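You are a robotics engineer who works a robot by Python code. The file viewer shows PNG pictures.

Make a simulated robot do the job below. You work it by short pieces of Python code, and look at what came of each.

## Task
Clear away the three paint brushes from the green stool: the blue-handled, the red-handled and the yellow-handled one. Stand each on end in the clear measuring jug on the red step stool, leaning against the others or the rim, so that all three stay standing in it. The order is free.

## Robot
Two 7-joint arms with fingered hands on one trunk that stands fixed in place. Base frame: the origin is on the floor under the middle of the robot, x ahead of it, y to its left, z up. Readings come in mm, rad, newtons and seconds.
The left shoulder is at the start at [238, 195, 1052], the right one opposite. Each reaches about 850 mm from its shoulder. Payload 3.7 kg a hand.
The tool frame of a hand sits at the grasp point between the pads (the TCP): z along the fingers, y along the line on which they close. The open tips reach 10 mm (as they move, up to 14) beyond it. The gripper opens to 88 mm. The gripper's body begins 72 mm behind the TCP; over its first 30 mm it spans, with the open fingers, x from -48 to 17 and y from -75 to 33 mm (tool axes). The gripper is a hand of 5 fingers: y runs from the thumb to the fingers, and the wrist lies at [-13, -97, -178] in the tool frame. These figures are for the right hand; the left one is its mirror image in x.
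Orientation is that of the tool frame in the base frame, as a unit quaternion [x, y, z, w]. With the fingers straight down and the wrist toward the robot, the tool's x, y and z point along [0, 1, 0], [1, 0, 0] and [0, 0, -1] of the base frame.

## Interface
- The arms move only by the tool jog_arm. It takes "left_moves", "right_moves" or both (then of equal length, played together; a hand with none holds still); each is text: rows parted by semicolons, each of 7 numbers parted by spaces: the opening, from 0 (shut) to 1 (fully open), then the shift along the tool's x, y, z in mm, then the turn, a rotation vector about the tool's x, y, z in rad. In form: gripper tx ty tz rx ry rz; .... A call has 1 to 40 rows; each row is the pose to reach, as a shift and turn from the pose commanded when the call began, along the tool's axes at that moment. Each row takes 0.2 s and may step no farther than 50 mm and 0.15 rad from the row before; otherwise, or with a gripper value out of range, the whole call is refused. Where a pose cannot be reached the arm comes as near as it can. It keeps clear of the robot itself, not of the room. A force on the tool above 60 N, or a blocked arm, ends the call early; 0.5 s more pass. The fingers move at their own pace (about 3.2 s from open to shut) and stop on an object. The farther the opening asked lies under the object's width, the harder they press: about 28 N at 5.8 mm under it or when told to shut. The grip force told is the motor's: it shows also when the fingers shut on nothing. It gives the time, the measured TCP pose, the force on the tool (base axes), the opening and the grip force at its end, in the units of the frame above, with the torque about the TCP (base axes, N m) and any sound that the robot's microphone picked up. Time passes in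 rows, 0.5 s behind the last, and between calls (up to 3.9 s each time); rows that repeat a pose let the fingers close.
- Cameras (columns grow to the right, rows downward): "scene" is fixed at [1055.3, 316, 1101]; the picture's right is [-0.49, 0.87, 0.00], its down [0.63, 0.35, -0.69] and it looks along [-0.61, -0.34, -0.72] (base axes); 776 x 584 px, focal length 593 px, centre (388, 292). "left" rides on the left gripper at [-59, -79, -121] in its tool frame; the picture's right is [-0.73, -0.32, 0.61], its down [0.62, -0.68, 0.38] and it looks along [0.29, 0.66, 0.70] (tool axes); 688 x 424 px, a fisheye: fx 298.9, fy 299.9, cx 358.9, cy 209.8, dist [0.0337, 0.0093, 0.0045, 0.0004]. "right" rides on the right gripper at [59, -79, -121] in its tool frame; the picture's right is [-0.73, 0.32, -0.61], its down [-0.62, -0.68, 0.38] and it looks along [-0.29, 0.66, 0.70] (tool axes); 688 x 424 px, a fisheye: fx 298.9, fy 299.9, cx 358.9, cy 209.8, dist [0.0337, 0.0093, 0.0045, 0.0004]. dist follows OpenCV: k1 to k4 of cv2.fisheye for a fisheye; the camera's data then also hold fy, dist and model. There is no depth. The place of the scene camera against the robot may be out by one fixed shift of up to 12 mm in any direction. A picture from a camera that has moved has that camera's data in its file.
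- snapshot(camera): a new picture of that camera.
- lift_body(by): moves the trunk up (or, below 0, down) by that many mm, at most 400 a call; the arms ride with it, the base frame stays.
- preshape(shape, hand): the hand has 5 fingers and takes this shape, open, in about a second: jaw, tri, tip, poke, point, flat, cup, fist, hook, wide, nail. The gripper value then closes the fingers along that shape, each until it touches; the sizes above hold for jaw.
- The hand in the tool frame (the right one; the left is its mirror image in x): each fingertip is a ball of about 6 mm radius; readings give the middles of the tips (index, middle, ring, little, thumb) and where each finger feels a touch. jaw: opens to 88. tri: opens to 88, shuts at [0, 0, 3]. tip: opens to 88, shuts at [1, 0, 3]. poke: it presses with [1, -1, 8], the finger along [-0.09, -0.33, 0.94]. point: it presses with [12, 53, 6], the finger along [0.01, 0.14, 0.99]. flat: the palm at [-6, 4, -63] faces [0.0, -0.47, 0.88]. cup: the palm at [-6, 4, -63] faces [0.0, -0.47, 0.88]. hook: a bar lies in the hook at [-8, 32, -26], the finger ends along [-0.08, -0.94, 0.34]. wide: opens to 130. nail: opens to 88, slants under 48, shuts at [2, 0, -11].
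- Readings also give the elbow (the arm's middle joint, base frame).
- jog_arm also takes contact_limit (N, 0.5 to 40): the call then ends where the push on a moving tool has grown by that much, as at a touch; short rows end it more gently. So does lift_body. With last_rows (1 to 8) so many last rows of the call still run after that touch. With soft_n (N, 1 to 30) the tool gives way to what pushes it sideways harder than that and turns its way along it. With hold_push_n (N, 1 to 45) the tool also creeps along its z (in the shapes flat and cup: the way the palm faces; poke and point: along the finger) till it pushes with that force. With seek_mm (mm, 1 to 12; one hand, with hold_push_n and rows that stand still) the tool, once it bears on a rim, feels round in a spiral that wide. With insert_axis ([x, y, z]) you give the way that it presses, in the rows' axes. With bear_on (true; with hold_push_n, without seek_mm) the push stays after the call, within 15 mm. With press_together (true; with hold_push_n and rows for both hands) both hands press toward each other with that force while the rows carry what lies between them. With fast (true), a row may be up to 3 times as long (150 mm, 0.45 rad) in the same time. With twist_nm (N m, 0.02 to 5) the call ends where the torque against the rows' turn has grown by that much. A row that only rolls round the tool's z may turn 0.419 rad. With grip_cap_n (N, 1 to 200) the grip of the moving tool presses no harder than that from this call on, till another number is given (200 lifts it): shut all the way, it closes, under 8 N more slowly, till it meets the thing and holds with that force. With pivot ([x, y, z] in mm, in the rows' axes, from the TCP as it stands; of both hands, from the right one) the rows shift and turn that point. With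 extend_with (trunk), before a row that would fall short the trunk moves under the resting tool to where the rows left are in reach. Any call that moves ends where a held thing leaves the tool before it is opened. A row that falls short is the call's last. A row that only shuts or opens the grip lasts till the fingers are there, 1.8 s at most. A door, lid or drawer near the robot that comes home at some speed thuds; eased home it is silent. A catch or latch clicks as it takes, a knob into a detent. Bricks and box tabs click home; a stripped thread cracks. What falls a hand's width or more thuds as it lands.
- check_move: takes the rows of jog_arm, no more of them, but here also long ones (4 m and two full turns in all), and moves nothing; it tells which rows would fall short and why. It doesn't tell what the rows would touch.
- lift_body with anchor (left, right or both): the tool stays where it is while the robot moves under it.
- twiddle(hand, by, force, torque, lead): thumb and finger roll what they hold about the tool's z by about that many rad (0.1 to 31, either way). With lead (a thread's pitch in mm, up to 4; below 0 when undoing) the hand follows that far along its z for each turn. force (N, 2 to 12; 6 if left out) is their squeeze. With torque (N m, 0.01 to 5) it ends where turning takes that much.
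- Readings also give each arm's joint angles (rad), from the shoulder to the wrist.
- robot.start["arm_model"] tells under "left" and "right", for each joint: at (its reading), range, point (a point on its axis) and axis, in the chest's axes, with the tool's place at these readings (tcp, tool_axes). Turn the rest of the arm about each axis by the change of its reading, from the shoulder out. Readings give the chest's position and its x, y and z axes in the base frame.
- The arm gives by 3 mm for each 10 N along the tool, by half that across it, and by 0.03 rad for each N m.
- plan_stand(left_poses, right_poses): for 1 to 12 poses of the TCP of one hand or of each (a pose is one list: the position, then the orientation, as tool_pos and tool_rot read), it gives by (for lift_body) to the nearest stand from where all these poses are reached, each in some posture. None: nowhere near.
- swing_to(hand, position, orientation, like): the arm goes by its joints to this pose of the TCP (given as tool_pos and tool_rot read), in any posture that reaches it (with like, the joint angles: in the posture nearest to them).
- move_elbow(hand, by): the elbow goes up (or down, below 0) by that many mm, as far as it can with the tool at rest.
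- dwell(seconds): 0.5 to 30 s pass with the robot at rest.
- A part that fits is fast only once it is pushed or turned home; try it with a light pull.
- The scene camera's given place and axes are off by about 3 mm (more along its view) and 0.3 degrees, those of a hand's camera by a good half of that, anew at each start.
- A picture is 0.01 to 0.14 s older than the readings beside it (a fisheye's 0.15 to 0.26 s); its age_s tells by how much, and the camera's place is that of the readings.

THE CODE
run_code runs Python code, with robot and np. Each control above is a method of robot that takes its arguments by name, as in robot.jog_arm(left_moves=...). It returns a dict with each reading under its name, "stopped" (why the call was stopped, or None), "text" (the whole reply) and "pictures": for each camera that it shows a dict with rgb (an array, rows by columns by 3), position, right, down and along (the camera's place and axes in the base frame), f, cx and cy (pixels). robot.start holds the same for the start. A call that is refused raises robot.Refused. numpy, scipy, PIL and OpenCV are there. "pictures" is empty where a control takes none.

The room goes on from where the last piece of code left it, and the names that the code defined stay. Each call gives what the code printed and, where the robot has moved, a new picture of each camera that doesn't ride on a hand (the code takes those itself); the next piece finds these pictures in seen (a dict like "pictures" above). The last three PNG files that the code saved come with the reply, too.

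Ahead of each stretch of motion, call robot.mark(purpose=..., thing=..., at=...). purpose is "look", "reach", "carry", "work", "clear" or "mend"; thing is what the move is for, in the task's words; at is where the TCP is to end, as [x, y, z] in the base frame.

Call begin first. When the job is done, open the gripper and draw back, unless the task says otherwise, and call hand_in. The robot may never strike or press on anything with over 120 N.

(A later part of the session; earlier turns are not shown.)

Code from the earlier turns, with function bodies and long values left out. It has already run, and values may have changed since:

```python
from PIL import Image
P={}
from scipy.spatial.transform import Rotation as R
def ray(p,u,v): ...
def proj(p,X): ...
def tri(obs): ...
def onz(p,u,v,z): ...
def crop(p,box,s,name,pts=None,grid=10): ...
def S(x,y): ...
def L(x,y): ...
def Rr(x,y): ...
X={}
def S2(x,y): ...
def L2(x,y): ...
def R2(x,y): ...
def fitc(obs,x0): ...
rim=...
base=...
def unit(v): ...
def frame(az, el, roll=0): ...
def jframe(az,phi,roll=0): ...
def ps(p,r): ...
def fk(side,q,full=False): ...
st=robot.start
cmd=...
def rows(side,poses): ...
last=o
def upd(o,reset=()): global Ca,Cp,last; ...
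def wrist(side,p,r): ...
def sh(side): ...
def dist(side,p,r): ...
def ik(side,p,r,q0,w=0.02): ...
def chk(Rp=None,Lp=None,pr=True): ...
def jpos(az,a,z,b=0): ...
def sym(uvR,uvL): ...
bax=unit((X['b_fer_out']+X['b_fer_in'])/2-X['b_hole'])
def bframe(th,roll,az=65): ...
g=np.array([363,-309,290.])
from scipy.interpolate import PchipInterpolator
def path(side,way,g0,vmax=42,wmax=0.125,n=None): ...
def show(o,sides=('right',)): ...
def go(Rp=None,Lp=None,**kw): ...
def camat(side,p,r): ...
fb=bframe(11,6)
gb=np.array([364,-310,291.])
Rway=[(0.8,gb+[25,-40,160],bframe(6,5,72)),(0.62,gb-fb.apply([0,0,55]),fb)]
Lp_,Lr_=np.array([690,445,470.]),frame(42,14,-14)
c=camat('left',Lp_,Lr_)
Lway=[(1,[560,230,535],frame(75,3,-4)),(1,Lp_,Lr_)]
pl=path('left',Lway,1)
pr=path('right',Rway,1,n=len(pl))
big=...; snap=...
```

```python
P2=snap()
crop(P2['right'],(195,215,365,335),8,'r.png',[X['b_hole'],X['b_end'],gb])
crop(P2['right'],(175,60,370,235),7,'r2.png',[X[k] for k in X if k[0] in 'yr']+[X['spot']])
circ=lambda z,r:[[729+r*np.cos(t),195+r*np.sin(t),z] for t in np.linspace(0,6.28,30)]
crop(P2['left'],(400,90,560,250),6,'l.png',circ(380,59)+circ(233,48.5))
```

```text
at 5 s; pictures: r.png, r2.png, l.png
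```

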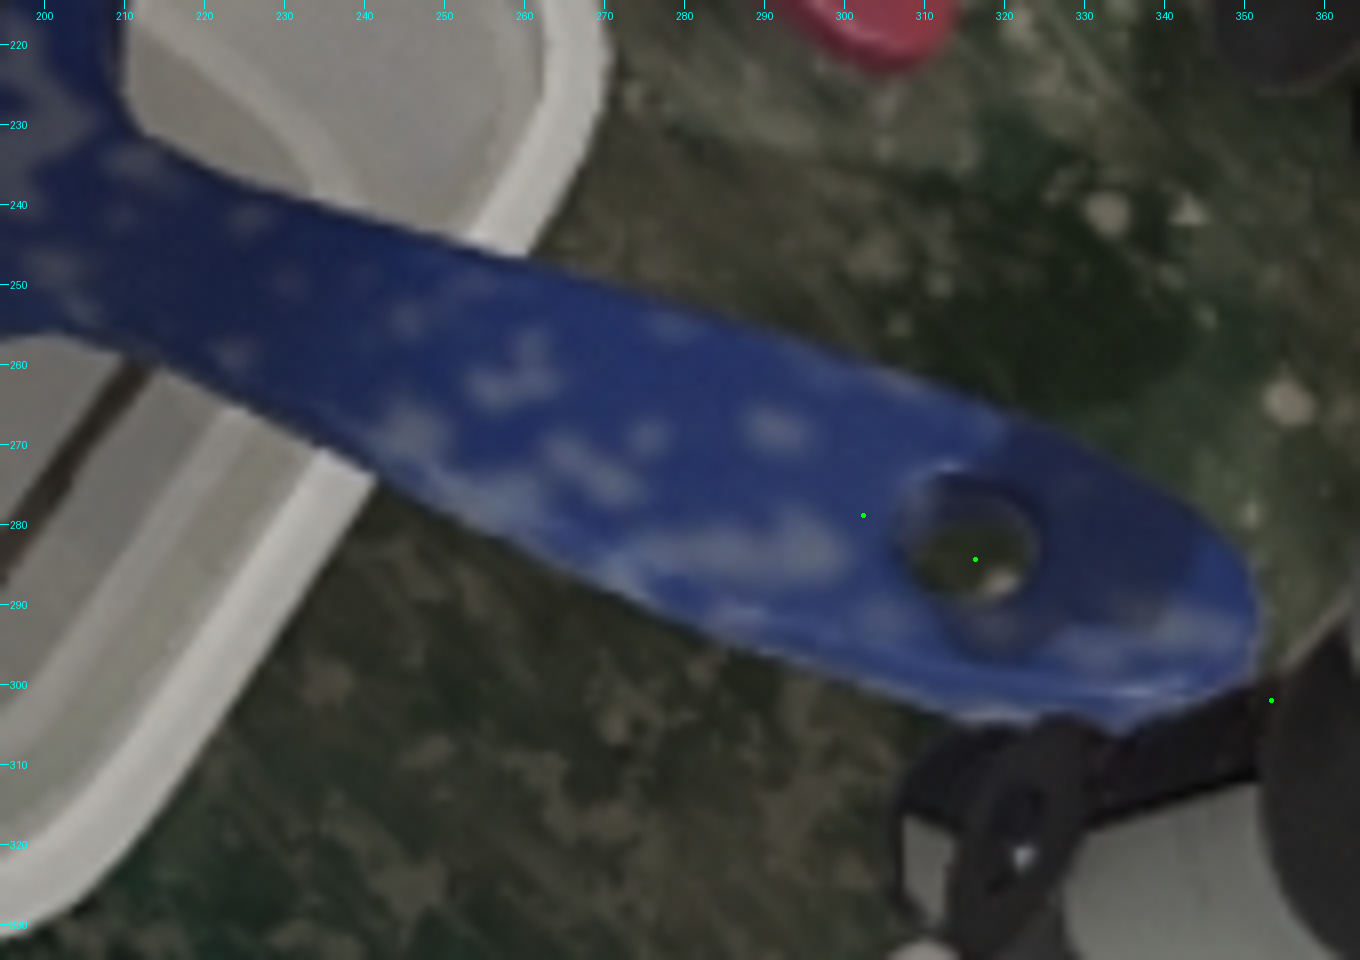

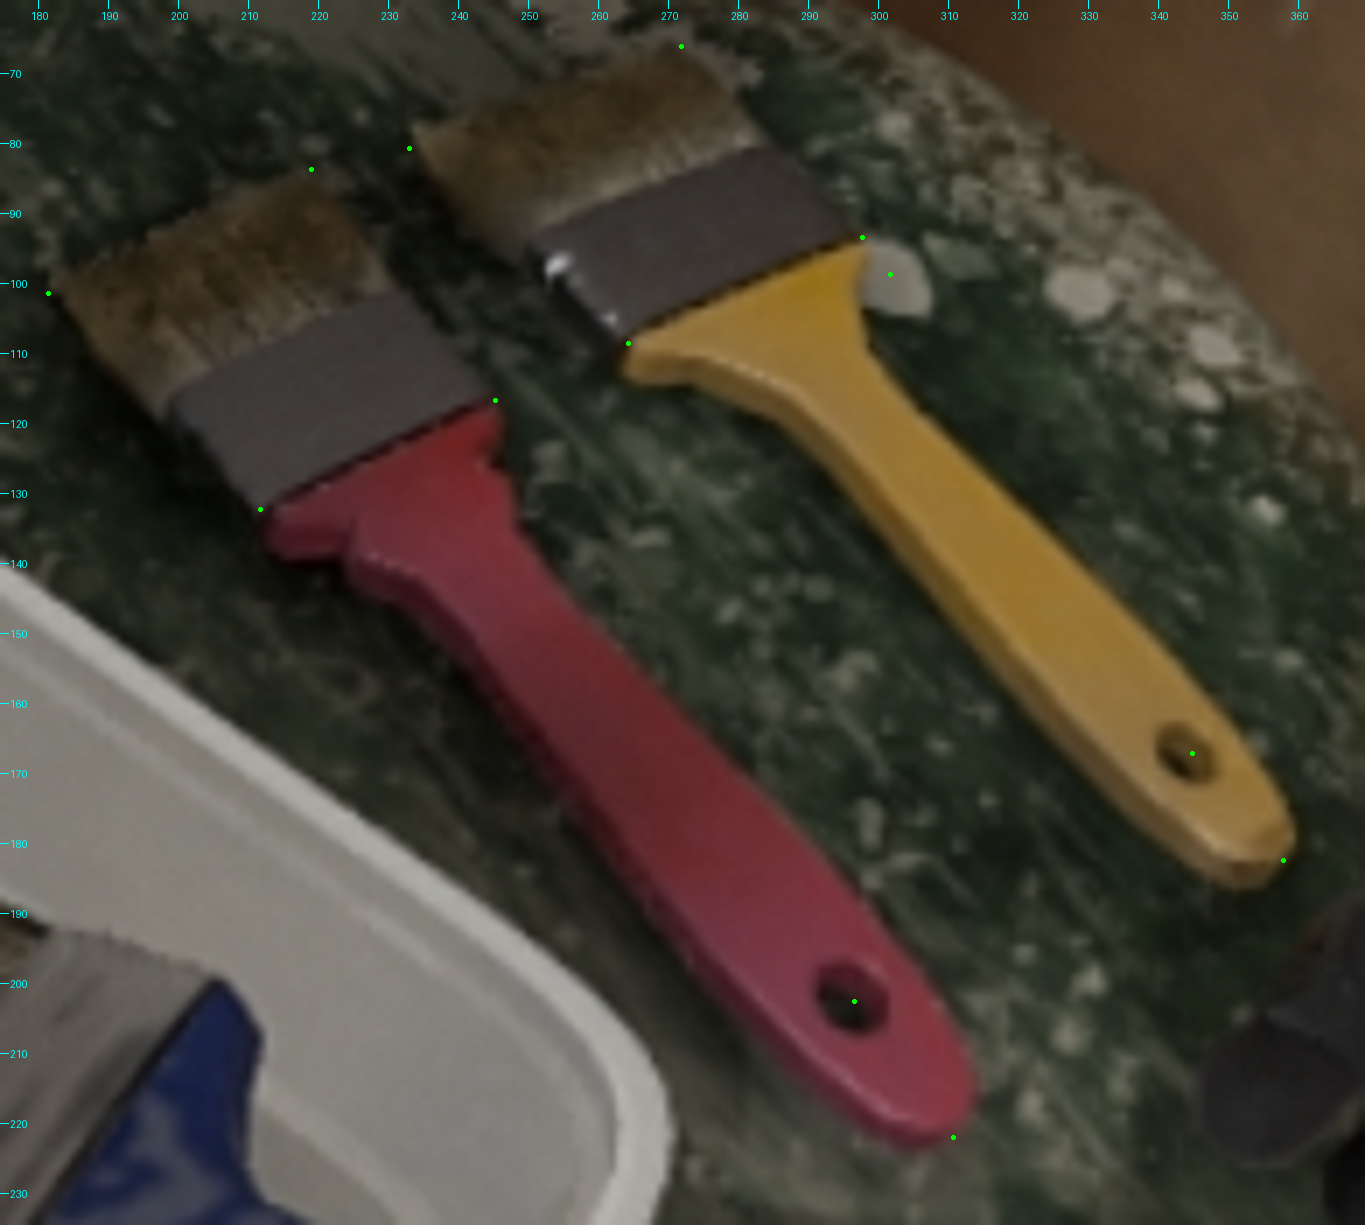

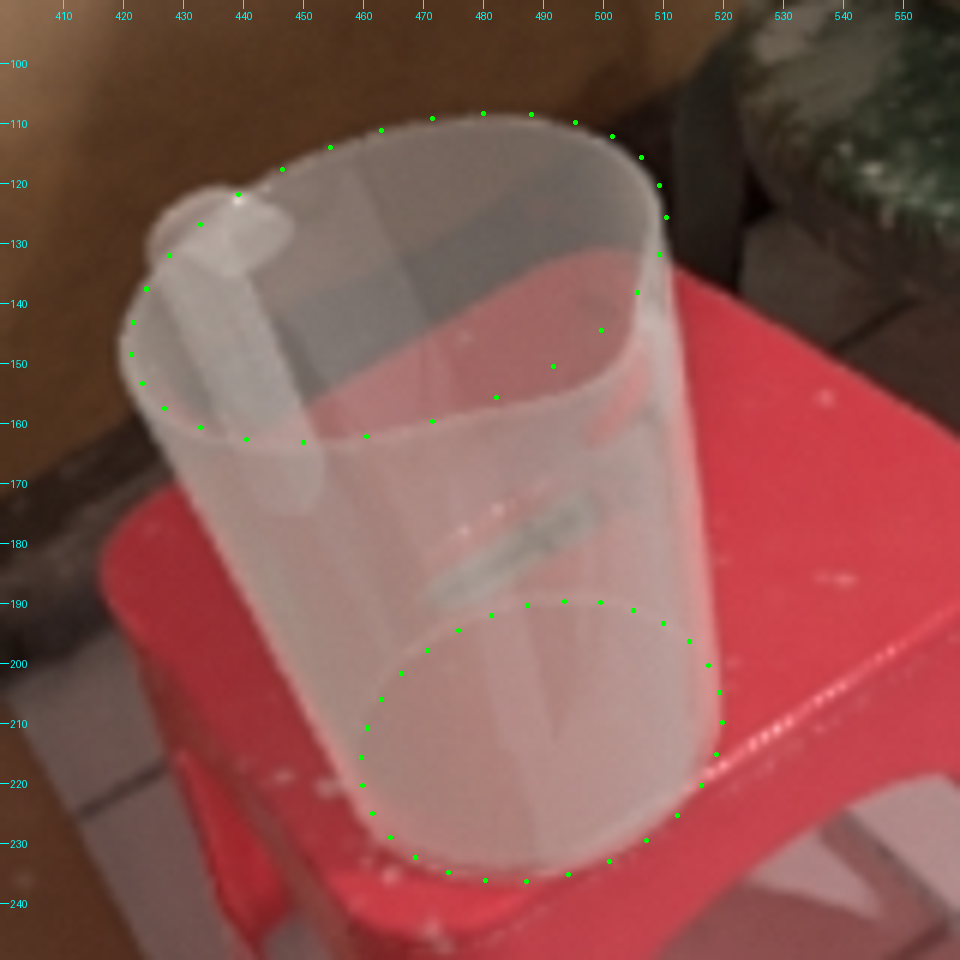

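```python
gb=np.array([363,-309,290.5])
pr=path('right',[(0.5,gb,fb)],0.62,vmax=20)
if chk(pr).startswith('every'):
    go(pr+[(0,gb,fb)]*2,grip_cap_n=22)
    P3=snap(); big(P3['right'],'r.png'); crop(P3['scene'],(220,170,380,345),6,'s.png')
```

```text
every row is in reach
t 8.3 stopped None
  right tool_pos [358.5, -309.3, 290.3]
  right wrist_force [0.4, -0.4, 0.0]
  right ft_torque [-0.01, -0.02, 0.0]
  right gripper_width 17.1
  right grip_force 22.1
  right fingertips [[3.6, 15.5, 2.8], [-9.9, 16.8, 3.8], [-23.2, 11.6, 0.9], [-34.8, 10.8, -10.4], [0.9, -15.6, 1.6]]
  right joint angles [0.176, 0.218, 0.098, 1.478, 0.199, -0.185, 0.508]
  right elbow [79.7, -268.6, 715.8]
  err [-4.5 -0.3 -0.2] 0.009
  left_mean force: [-0.34, 0.0, -0.18]
  right_mean force: [-0.11, -0.38, 0.32]
  right_touch: [[4.9, 12.5, 3.9], [-9.3, 11.9, 3.8], [-19.6, 10.1, -3.3], -, [0.1, -13.1, 1.9]]
  right joints allow a turn about the tool's z of: [0.0, -5.236]
  chest position: [270.8, -0.4, 986.3]
at 8 s; pictures: scene, r.png, s.png
```

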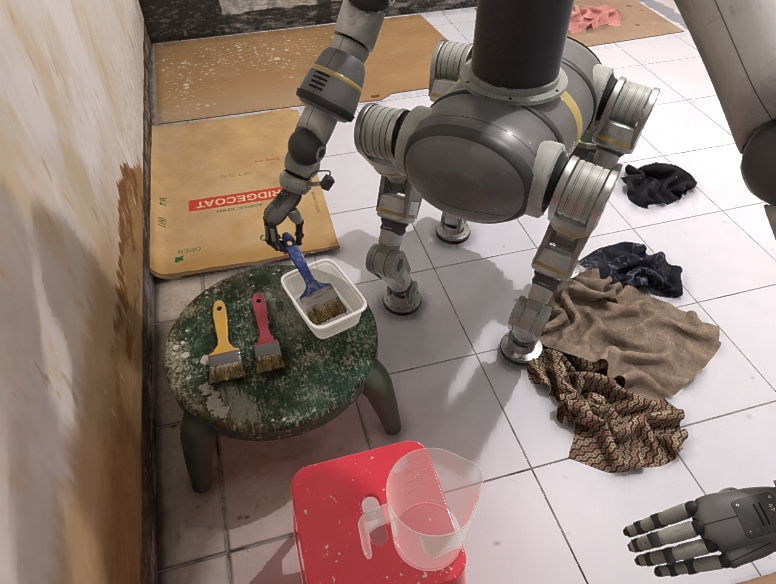

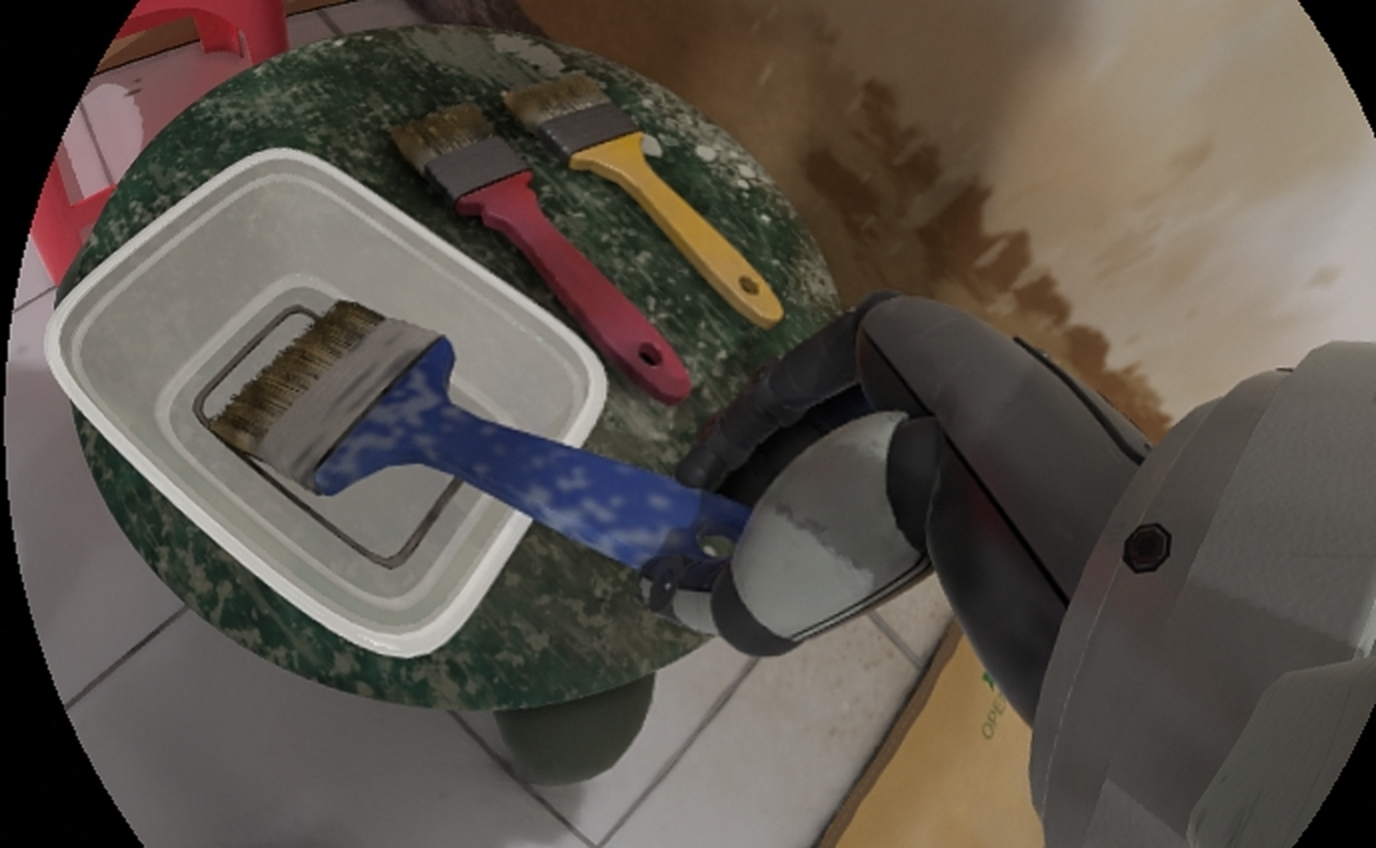

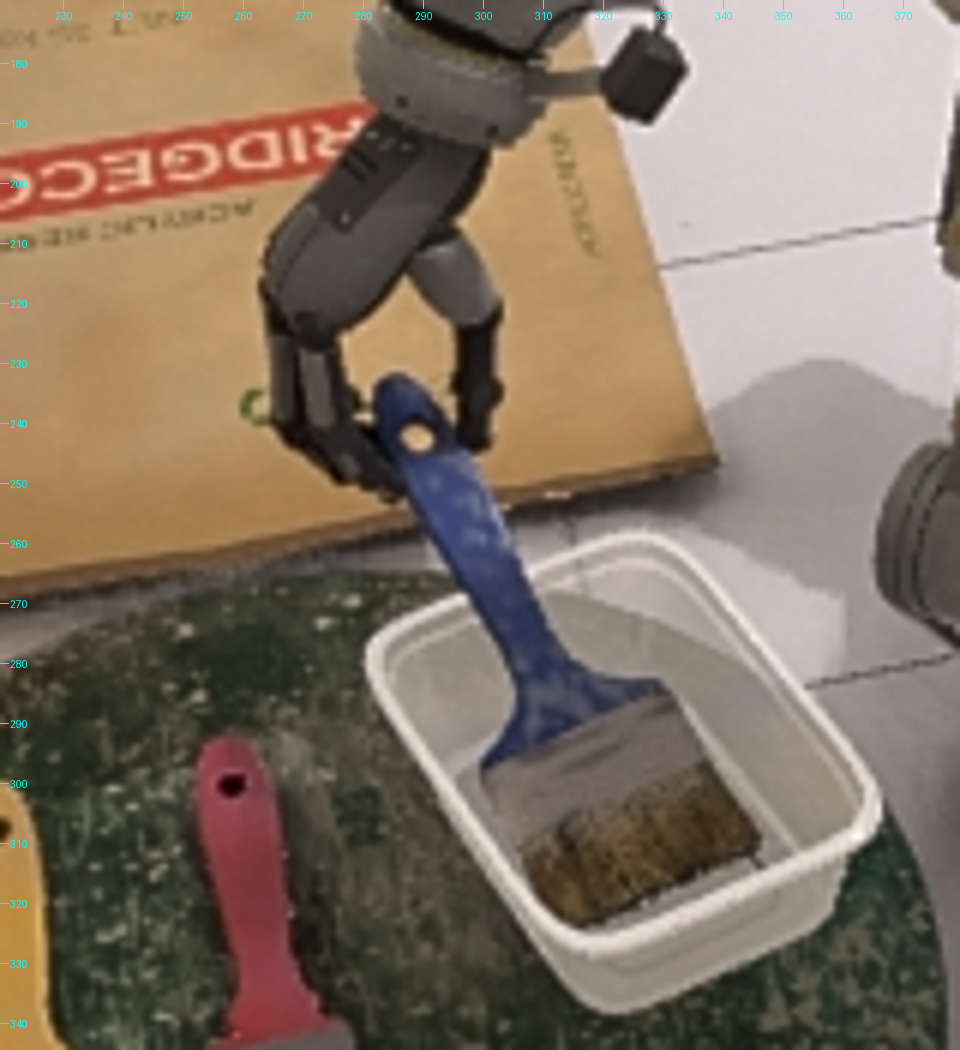

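```python
def meas(side='right'): return np.array(last[side+'_tool_pos']),R.from_quat(last[side+'_tool_rot'])
print((meas()[1]*cmd['right'][1].inv()).as_rotvec().round(4))
cmd['right']=meas()
robot.mark(purpose='carry',thing='blue-handled paint brush',at=list(jpos(8,18,407)))
p0,r0=cmd['right']
pr=path('right',[(0,p0+[3,-4,50],r0),(0,p0+[35,-5,125],R.from_rotvec(r0.apply([0,-0.12,0]))*r0)],0,vmax=25)
if chk(pr).startswith('every'):
    go(pr)
    P4=snap(); big(P4['right'],'r.png'); crop(P4['scene'],(200,120,380,345),5,'s.png')
```

```text
[-0.0029  0.0079  0.0012]
every row is in reach
t 10.4 stopped None
  right tool_pos [395.6, -312.9, 414.6]
  right wrist_force [1.0, 0.4, 0.2]
  right ft_torque [-0.01, 0.02, 0.05]
  right gripper_width 16.2
  right grip_force 22.0
  right fingertips [[3.3, 16.4, 3.6], [-9.9, 16.8, 3.8], [-23.1, 9.6, -0.8], [-34.8, 10.8, -10.4], [0.9, -15.6, 1.6]]
  right joint angles [0.019, 0.218, 0.178, 2.046, 0.019, -0.658, 0.625]
  right elbow [45.8, -274.8, 746.8]
  err [ 2.1  1.4 -0.7] 0.002
  right_touch: [[5.5, 12.5, 4.5], [-8.8, 12.7, 2.5], -, -, [0.0, -13.1, 2.0]]
  right joints allow a turn about the tool's z of: [0.0, -5.411]
  chest position: [270.4, 0.4, 987.0]
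at 10 s; pictures: scene, r.png, s.png
```

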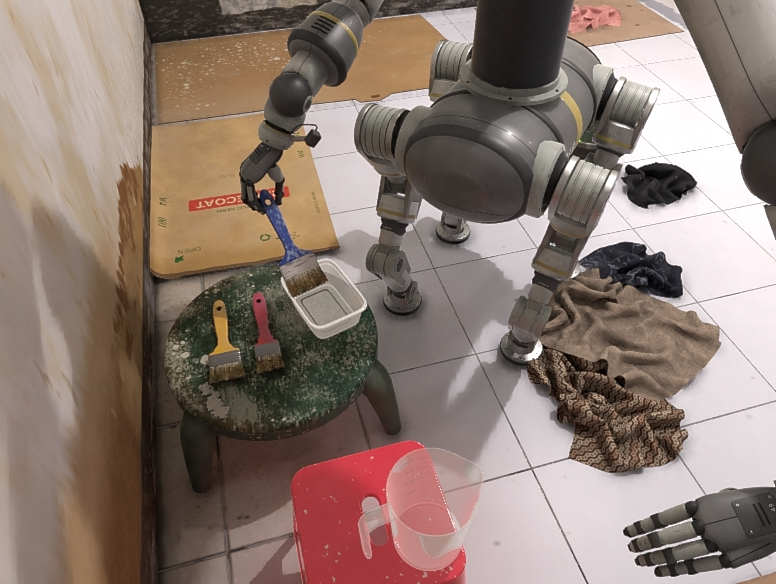

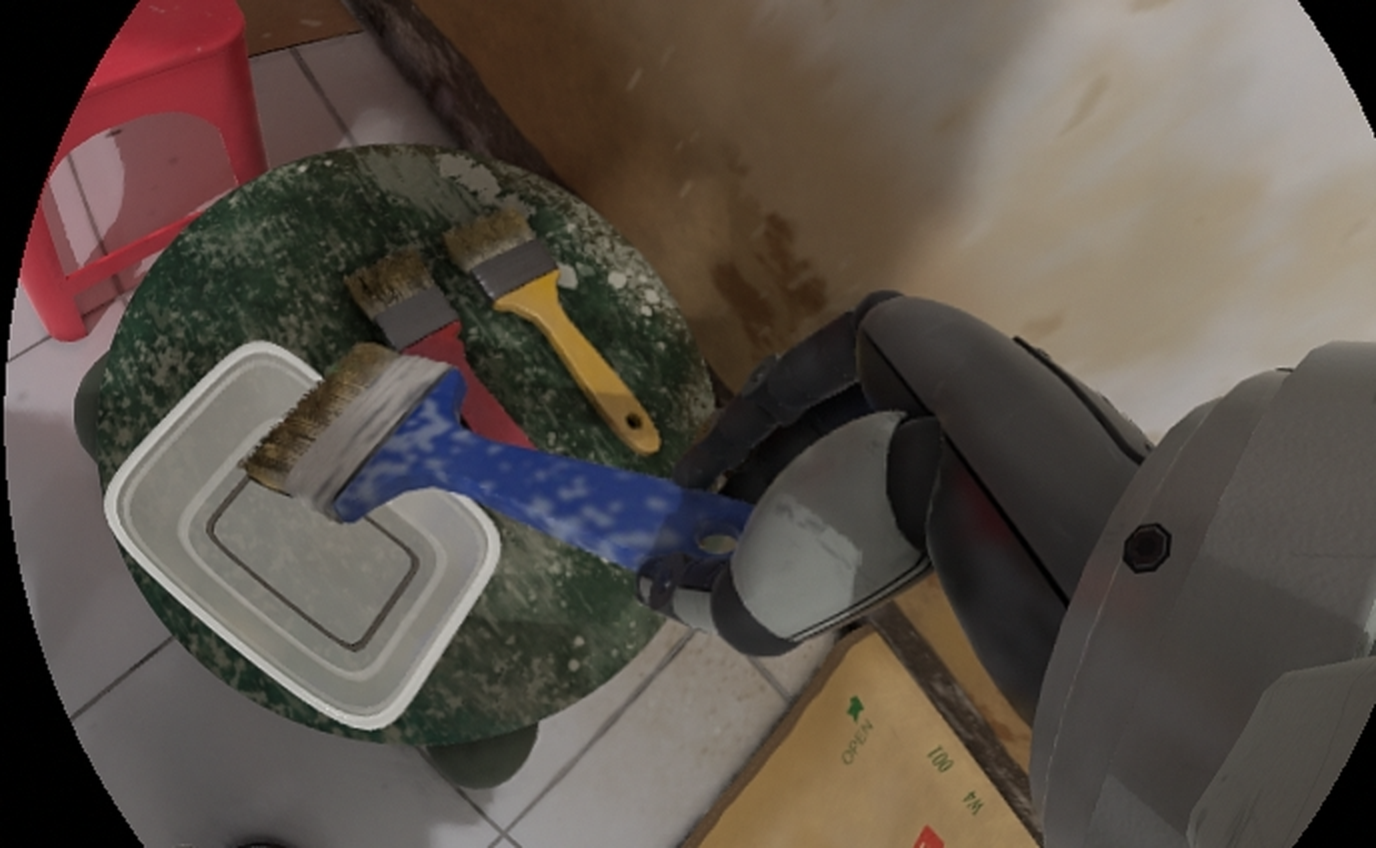

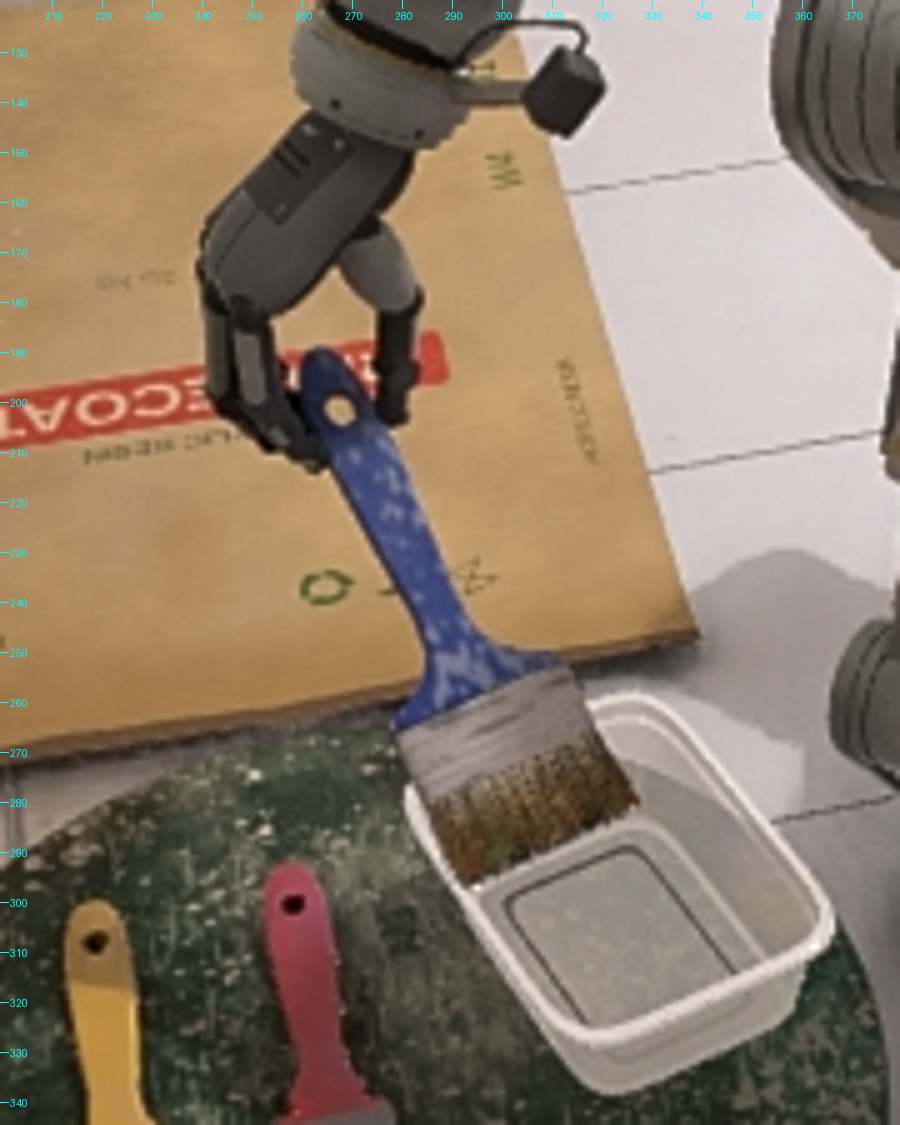

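```python
def C(p,box,s): return lambda x,y:(p,box[0]+x/s-.5,box[1]+y/s-.5)
s_=C(P4['scene'],(200,120),5); r_=C(P4['right'],(0,0),2)
def tool(Xw): p,r=meas(); return r.inv().apply(np.array(Xw)-p)
B={}
for k,o in {'hole':[s_(339,410),r_(716,541)],'fo':[s_(393,732),r_(455,368)],'fi':[s_(570,667),r_(333,512)],'bo':[s_(467,888),r_(358,346)],'bi':[s_(639,802),r_(243,468)]}.items():
    x,e=tri(o); B[k]=tool(x); print(k,x,e,B[k].round(1))
def bpose(B):
    tip=(B['bo']+B['bi'])/2; u=unit(tip-B['hole']); w=(B['bo']-B['bi'])+(B['fo']-B['fi']); w=unit(w-u*(w@u))
    return tip,R.from_matrix(np.c_[u,w,np.cross(u,w)])
tip,Rb=bpose(B); print(tip,np.linalg.norm(tip),Rb.as_matrix().round(2),np.degrees(Rb.as_rotvec()))
def place(tip,Rb,az,lean,a,z,b=0,side=0):
    # lean>0: top away from hand
    r=jframe(az,-lean,side)*Rb.inv(); return jpos(az,a,z,b)-r.apply(tip),r
for az in (-30,-15,0,15):
    print(az,[dist('right',*place(tip,Rb,az,l,a,237)) for l,a in ((5,0),(8,5),(10,10),(14,10),(14,15))])
```

```text
hole [ 391.2 -313.1  422.4] [1.4, 1.4] [-1.7 -4.5 -7.5]
fo [ 460.6 -250.4  344.8] [0.4, 0.4] [81.1 35.1 72. ]
fi [ 400.2 -215.9  344.7] [2.3, 2.3] [ 83.2 -34.   79. ]
bo [ 481.8 -208.8  302. ] [0.4, 0.4] [125.   38.7 117.5]
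bi [ 418.2 -175.3  307.9] [1.7, 1.7] [125.1 -33.4 118.6]
[125.04309176   2.68434022 118.08566602] 172.0093166081419 [[ 0.71 -0.01 -0.7 ]
 [ 0.04  1.    0.03]
 [ 0.7  -0.05  0.71]] [ -2.56186476 -44.75633829   1.51806354]
-30 [648, 652, 656, 664, 664]
-15 [626, 628, 631, 635, 636]
0 [613, 613, 615, 615, 617]
15 [610, 609, 610, 608, 611]
at 10 s; pictures: none, as the robot has not moved
```

```python
def place(tip,Rb,az,lean,a,z,b=0,side=0):
    r=jframe(az,lean,side)*Rb.inv(); return jpos(az,a,z,b)-r.apply(tip),r
print(place(tip,Rb,0,10,0,237)[0])
for az in (-30,-15,-5,5,15):
    print(az,[dist('right',*place(tip,Rb,az,l,a,237,-4)) for l,a in ((5,0),(8,0),(12,0),(8,5),(8,10),(14,5))])
for th in (12,17,25):
  t2=170*np.array([np.cos(np.radians(th)),0,np.sin(np.radians(th))]); R2_=R.from_rotvec([0,-np.radians(th),0])
  for az in (-5,5,15):
    print(th,az,[dist('right',*place(t2,R2_,az,l,a,237,-5)) for l,a in ((5,-15),(9,-15),(14,-15),(5,-29),(9,-29),(14,-29))])
```

```text
[763.02703182 199.14725898 405.5590886 ]
-30 [638, 638, 640, 639, 640, 643]
-15 [628, 632, 639, 634, 636, 645]
-5 [626, 632, 642, 634, 637, 650]
5 [627, 635, 647, 638, 641, 657]
15 [632, 641, 655, 645, 648, 666]
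12 -5 [645, 643, 645, 639, 638, 638]
12 5 [639, 640, 643, 633, 633, 636]
12 15 [640, 642, 647, 632, 633, 638]
17 -5 [636, 636, 639, 631, 630, 632]
17 5 [631, 633, 638, 624, 626, 631]
17 15 [632, 636, 642, 624, 627, 634]
25 -5 [625, 627, 632, 619, 621, 625]
25 5 [622, 626, 634, 614, 618, 625]
25 15 [623, 629, 639, 615, 620, 630]
at 10 s; pictures: none, as the robot has not moved
```

```python
AZ=-5
pa,ra=place(tip,Rb,AZ,6,0,410,-2); pe,re_=place(tip,Rb,AZ,8,5,235,-2)
from scipy.spatial.transform import Slerp
def sl(r0,r1,t): return r0*R.from_rotvec((r0.inv()*r1).as_rotvec()*t)
r0=cmd['right'][1]
way=[(0,[560,-170,530],sl(r0,ra,.45)),(0,[690,70,592],sl(r0,ra,.87)),(0,pa,ra)]
pr=path('right',way,0,vmax=38); print(len(pr),pa,pe,dist('right',pe,re_))
if chk(pr+[(0,pe,re_)]).startswith('every'):
    robot.mark(purpose='carry',thing='blue-handled paint brush',at=list(pe))
    go(pr)
    P5=snap(); big(P5['right'],'r.png'); crop(P5['left'],(370,0,570,250),5,'l.png'); crop(P5['scene'],(340,400,540,584),6,'s.png')
```

```text
21 [751.28877735 195.20544582 580.52209288] [762.18477648 194.25216942 404.64393324] 637
every row is in reach
t 15.0 stopped None
  right tool_pos [752.9, 196.4, 583.0]
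  right wrist_force [0.6, 0.2, -1.1]
  right ft_torque [0.01, 0.0, 0.0]
  right gripper_width 16.2
  right grip_force 22.2
  right fingertips [[5.6, 16.6, 4.2], [-9.5, 16.5, 3.6], [-23.1, 9.6, -0.8], [-34.8, 10.8, -10.4], [-0.2, -17.2, 1.5]]
  right joint angles [1.587, -0.042, -1.134, 1.386, 0.194, -0.911, -0.464]
  right elbow [498.6, -153.7, 715.5]
  err [1.6 1.2 2.5] 0.006
  right_touch: [[5.1, 13.0, 4.4], [-9.2, 11.5, 3.8], [-20.0, 9.8, -5.3], -, [0.1, -12.4, 1.6]]
  right joints allow a turn about the tool's z of: [1.92, -1.396]
  chest position: [270.1, -0.3, 986.2]
at 15 s; pictures: scene, r.png, l.png, s.png
```

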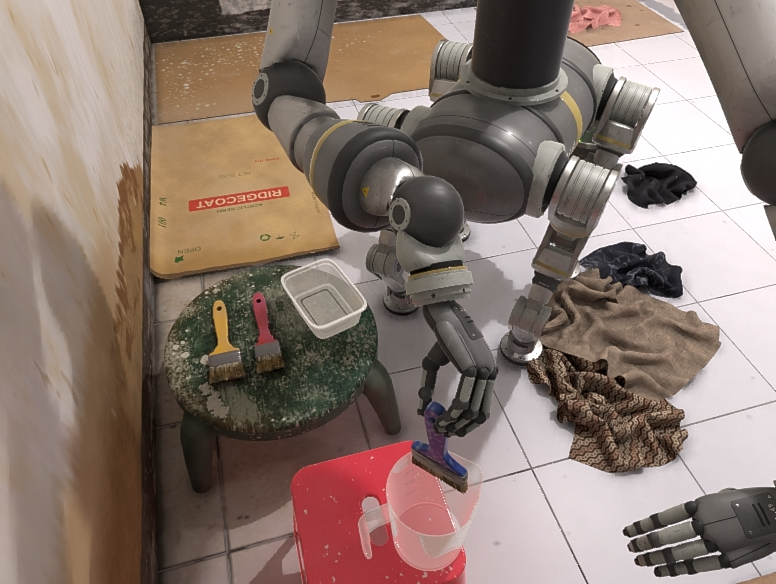

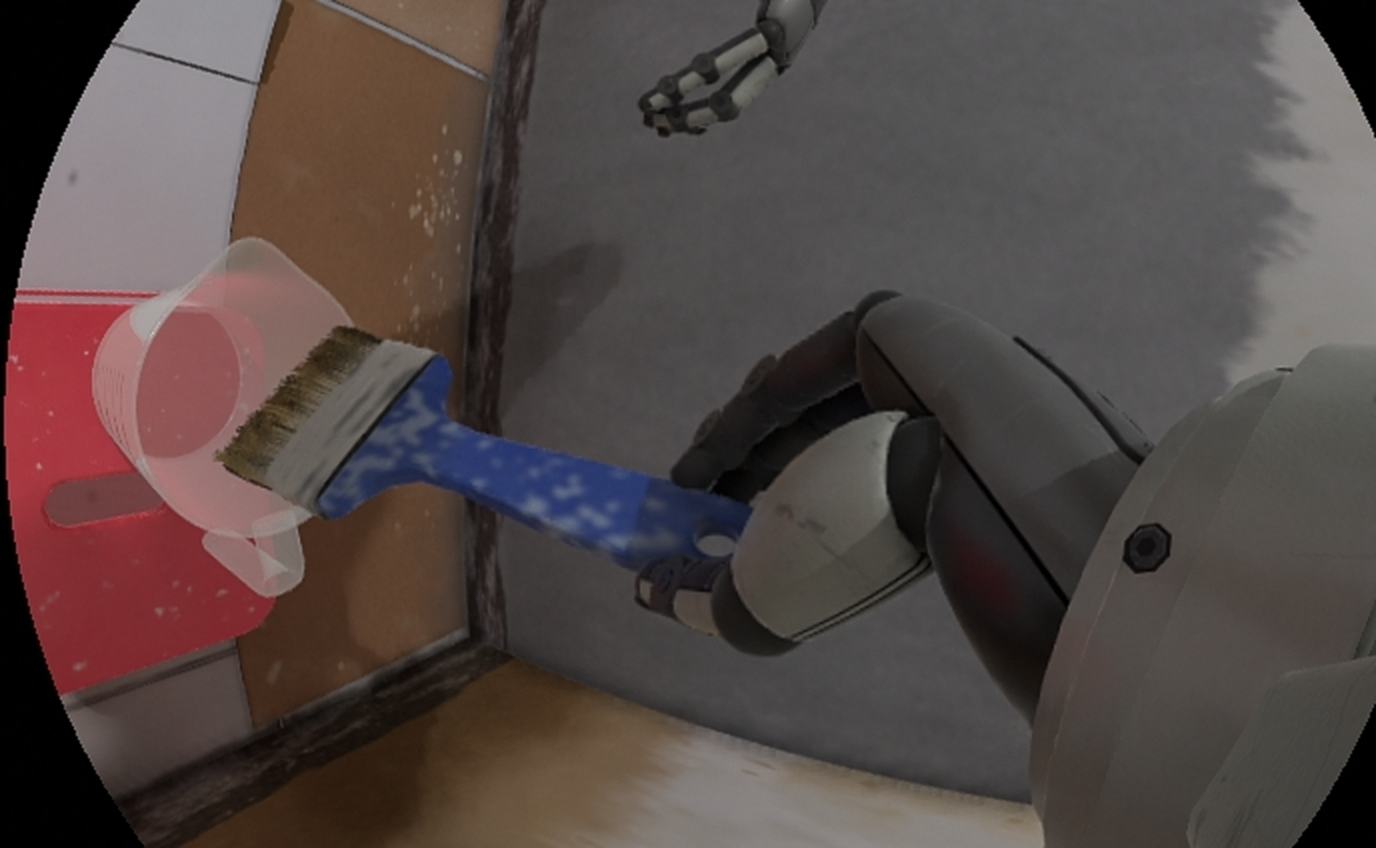

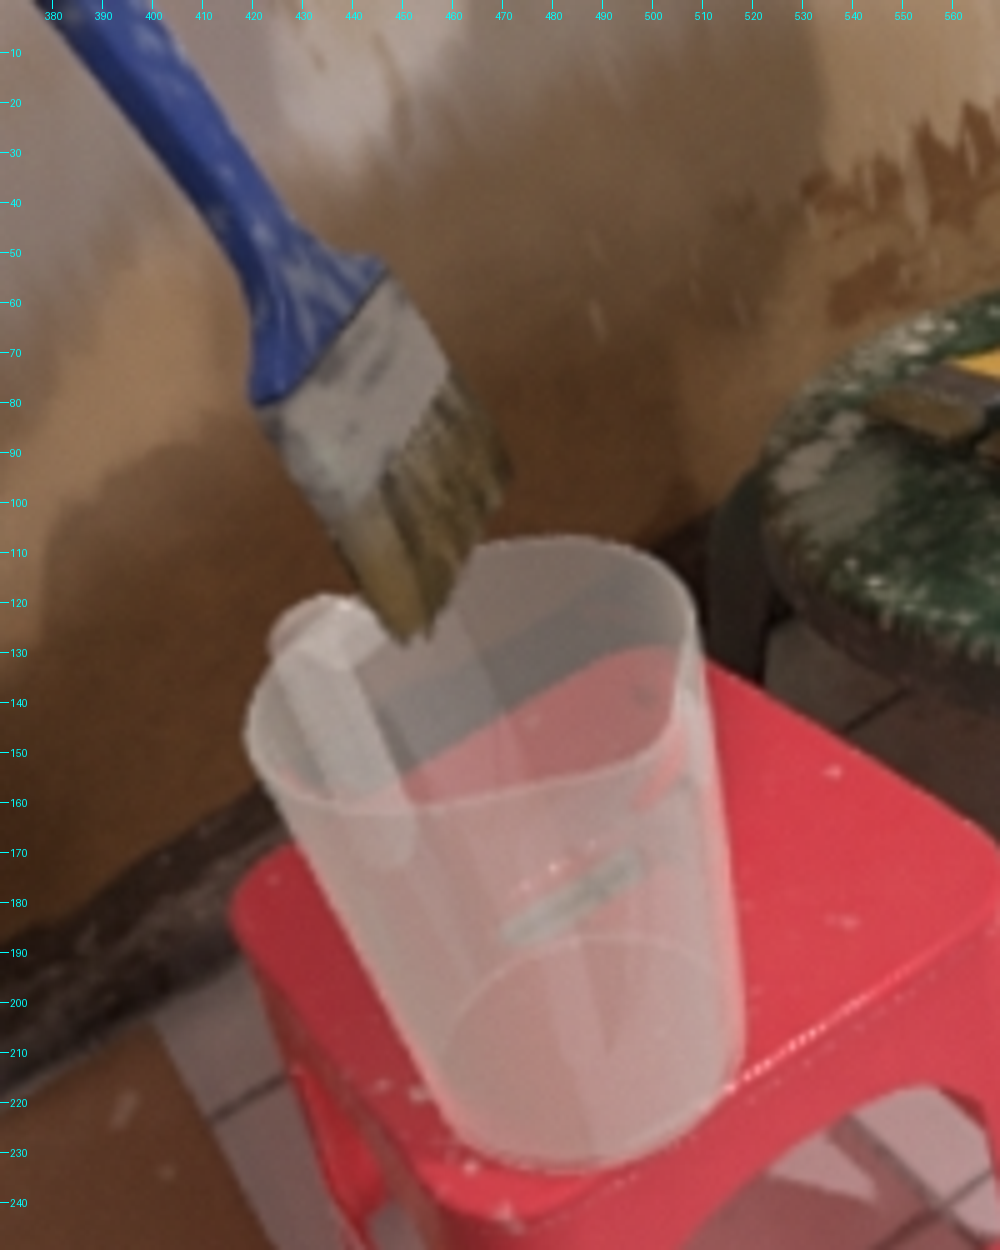

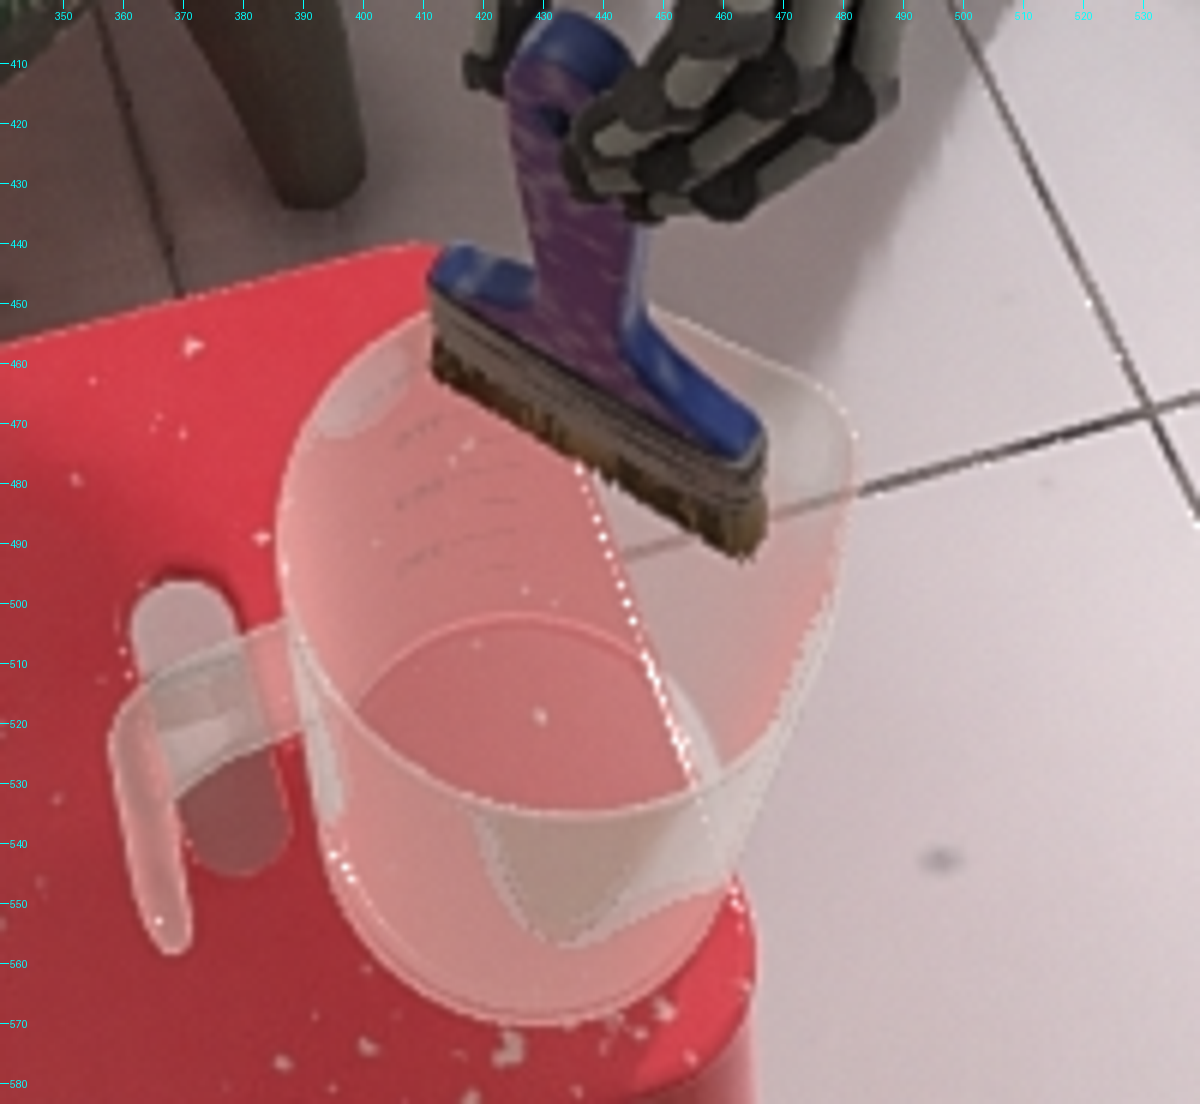

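```python
s_=C(P5['scene'],(340,400),6); r_=C(P5['right'],(0,0),2); l_=C(P5['left'],(370,0),5)
B={}
for k,o in {'hole':[s_(556,115),r_(714,544)],'fo':[s_(750,455),r_(438,358),l_(264,408)],'fi':[s_(436,280),r_(318,512),l_(385,272)],'bo':[s_(750,553),r_(336,328),l_(415,642)],'bi':[s_(438,370),r_(217,462),l_(508,475)]}.items():
    x,e=tri(o); B[k]=tool(x); print(k,x,e,B[k].round(1))
tip,Rb=bpose(B); print(tip,np.linalg.norm(tip),np.degrees(Rb.as_rotvec()))
rim2=rim+[r_(138,400),r_(143,458),r_(175,510),r_(240,537),r_(150,335),r_(300,520),l_(248,735),l_(300,795),l_(380,812),l_(560,535),l_(650,558),l_(692,615),l_(268,672)]
print(fitc(rim2,[729,195,380,59]))
base2=base+[r_(97,360),r_(108,325),r_(96,400),l_(560,1170),l_(480,1148),l_(660,1148),l_(730,1085),l_(742,1040)]
print(fitc(base2,[729,195,233,48]))
```

```text
hole [754.2 197.6 585.7] [0.2, 0.2] [-2.6  1.2 -1.4]
fo [734.5 234.  469.9] [2.3, 3.5, 3.1] [88.2 39.6 72.1]
fi [729.3 163.7 470.2] [3.9, 2.0, 2.7] [ 87.6 -30.8  75.7]
bo [722.5 234.7 408.7] [2.8, 3.0, 2.6] [136.3  41.2 111.8]
bi [717.7 160.5 409.9] [2.9, 1.7, 1.8] [134.5 -33.  115.3]
[135.43107295   4.09457986 113.53690543] 176.77378199269256 [ -3.00363632 -39.78787588  -0.09742931]
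(array([729.2, 195.6, 379.8,  59.1]), array([-1.8, -1.7,  0.5,  1.5, -2. , -3. , -1.8, -1.2,  0.7, -0.7,  0.4,
       -1.1, -0.9,  1.1, -0.4,  1.9,  2.9,  2.3,  1.8, -0.1,  1. , -0.4,
       -2.3, -0.3,  1.1,  0.9, -0.3, -0.7,  2.1,  0.6,  0.6,  0.8, -1.6,
       -2. ,  2.3]))
(array([730. , 194.7, 233.4,  48.9]), array([-1.1, -1.4, -2.6,  1.9,  3.5, -0.4, -0.3, -0.8, -1.1,  1. ,  1.2,
        0.6,  1.8,  1.2,  0.1, -1. ,  2. , -0.4, -1. ,  0.5, -1.3, -1. ,
       -1.5]))
at 15 s; pictures: none, as the robot has not moved
```

```python
cmd['right']=(meas()[0]-[0,0,1],cmd['right'][1])
J=np.array([729.5,195.3,0])
B['hole']=np.array([0,0,3.]); tip,Rb=bpose(B); tip=tip*175/np.linalg.norm(tip)
AZ=-3
p1,r1=place(tip,Rb,AZ,9,1,330,-1); p2,r2=place(tip,Rb,AZ,8,4,248,-2); p3,r3=place(tip,Rb,AZ,8,4,231,-2)
print([dist('right',*x) for x in ((p1,r1),(p2,r2),(p3,r3))],p3)
pr=path('right',[(0,p1,r1),(0,p2,r2)],0,vmax=22)
chk(pr+[(0,p3,r3)])
if chk(pr).startswith('every'):
    go(pr)
    P6=snap(); big(P6['right'],'r.png'); crop(P6['left'],(370,0,570,250),5,'l.png',circ(233.4,48.5)); crop(P6['scene'],(340,400,540,584),6,'s.png')
```

```text
[570, 619, 631] [755.44742289 192.09437768 404.60145527]
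every row is in reach
every row is in reach
t 17.4 stopped None
  right tool_pos [753.7, 194.1, 422.5]
  right wrist_force [-0.1, 0.4, -0.8]
  right ft_torque [0.0, -0.05, -0.02]
  right gripper_width 16.2
  right grip_force 21.7
  right fingertips [[5.6, 16.6, 4.2], [-10.1, 16.2, 3.8], [-23.1, 9.6, -0.8], [-34.8, 10.8, -10.4], [-0.2, -17.2, 1.5]]
  right joint angles [1.58, -0.169, -1.41, 0.738, -0.14, -0.337, -0.021]
  right elbow [484.6, -110.3, 716.1]
  err [-1.7  2.   0.9] 0.004
  right_touch: [[5.6, 13.1, 2.8], [-9.5, 12.2, 2.4], [-20.3, 9.8, -6.3], -, [-0.2, -13.3, 3.0]]
  right joints allow a turn about the tool's z of: [0.175, -0.175]
  chest position: [270.0, -0.2, 986.4]
at 17 s; pictures: scene, r.png, l.png, s.png
```

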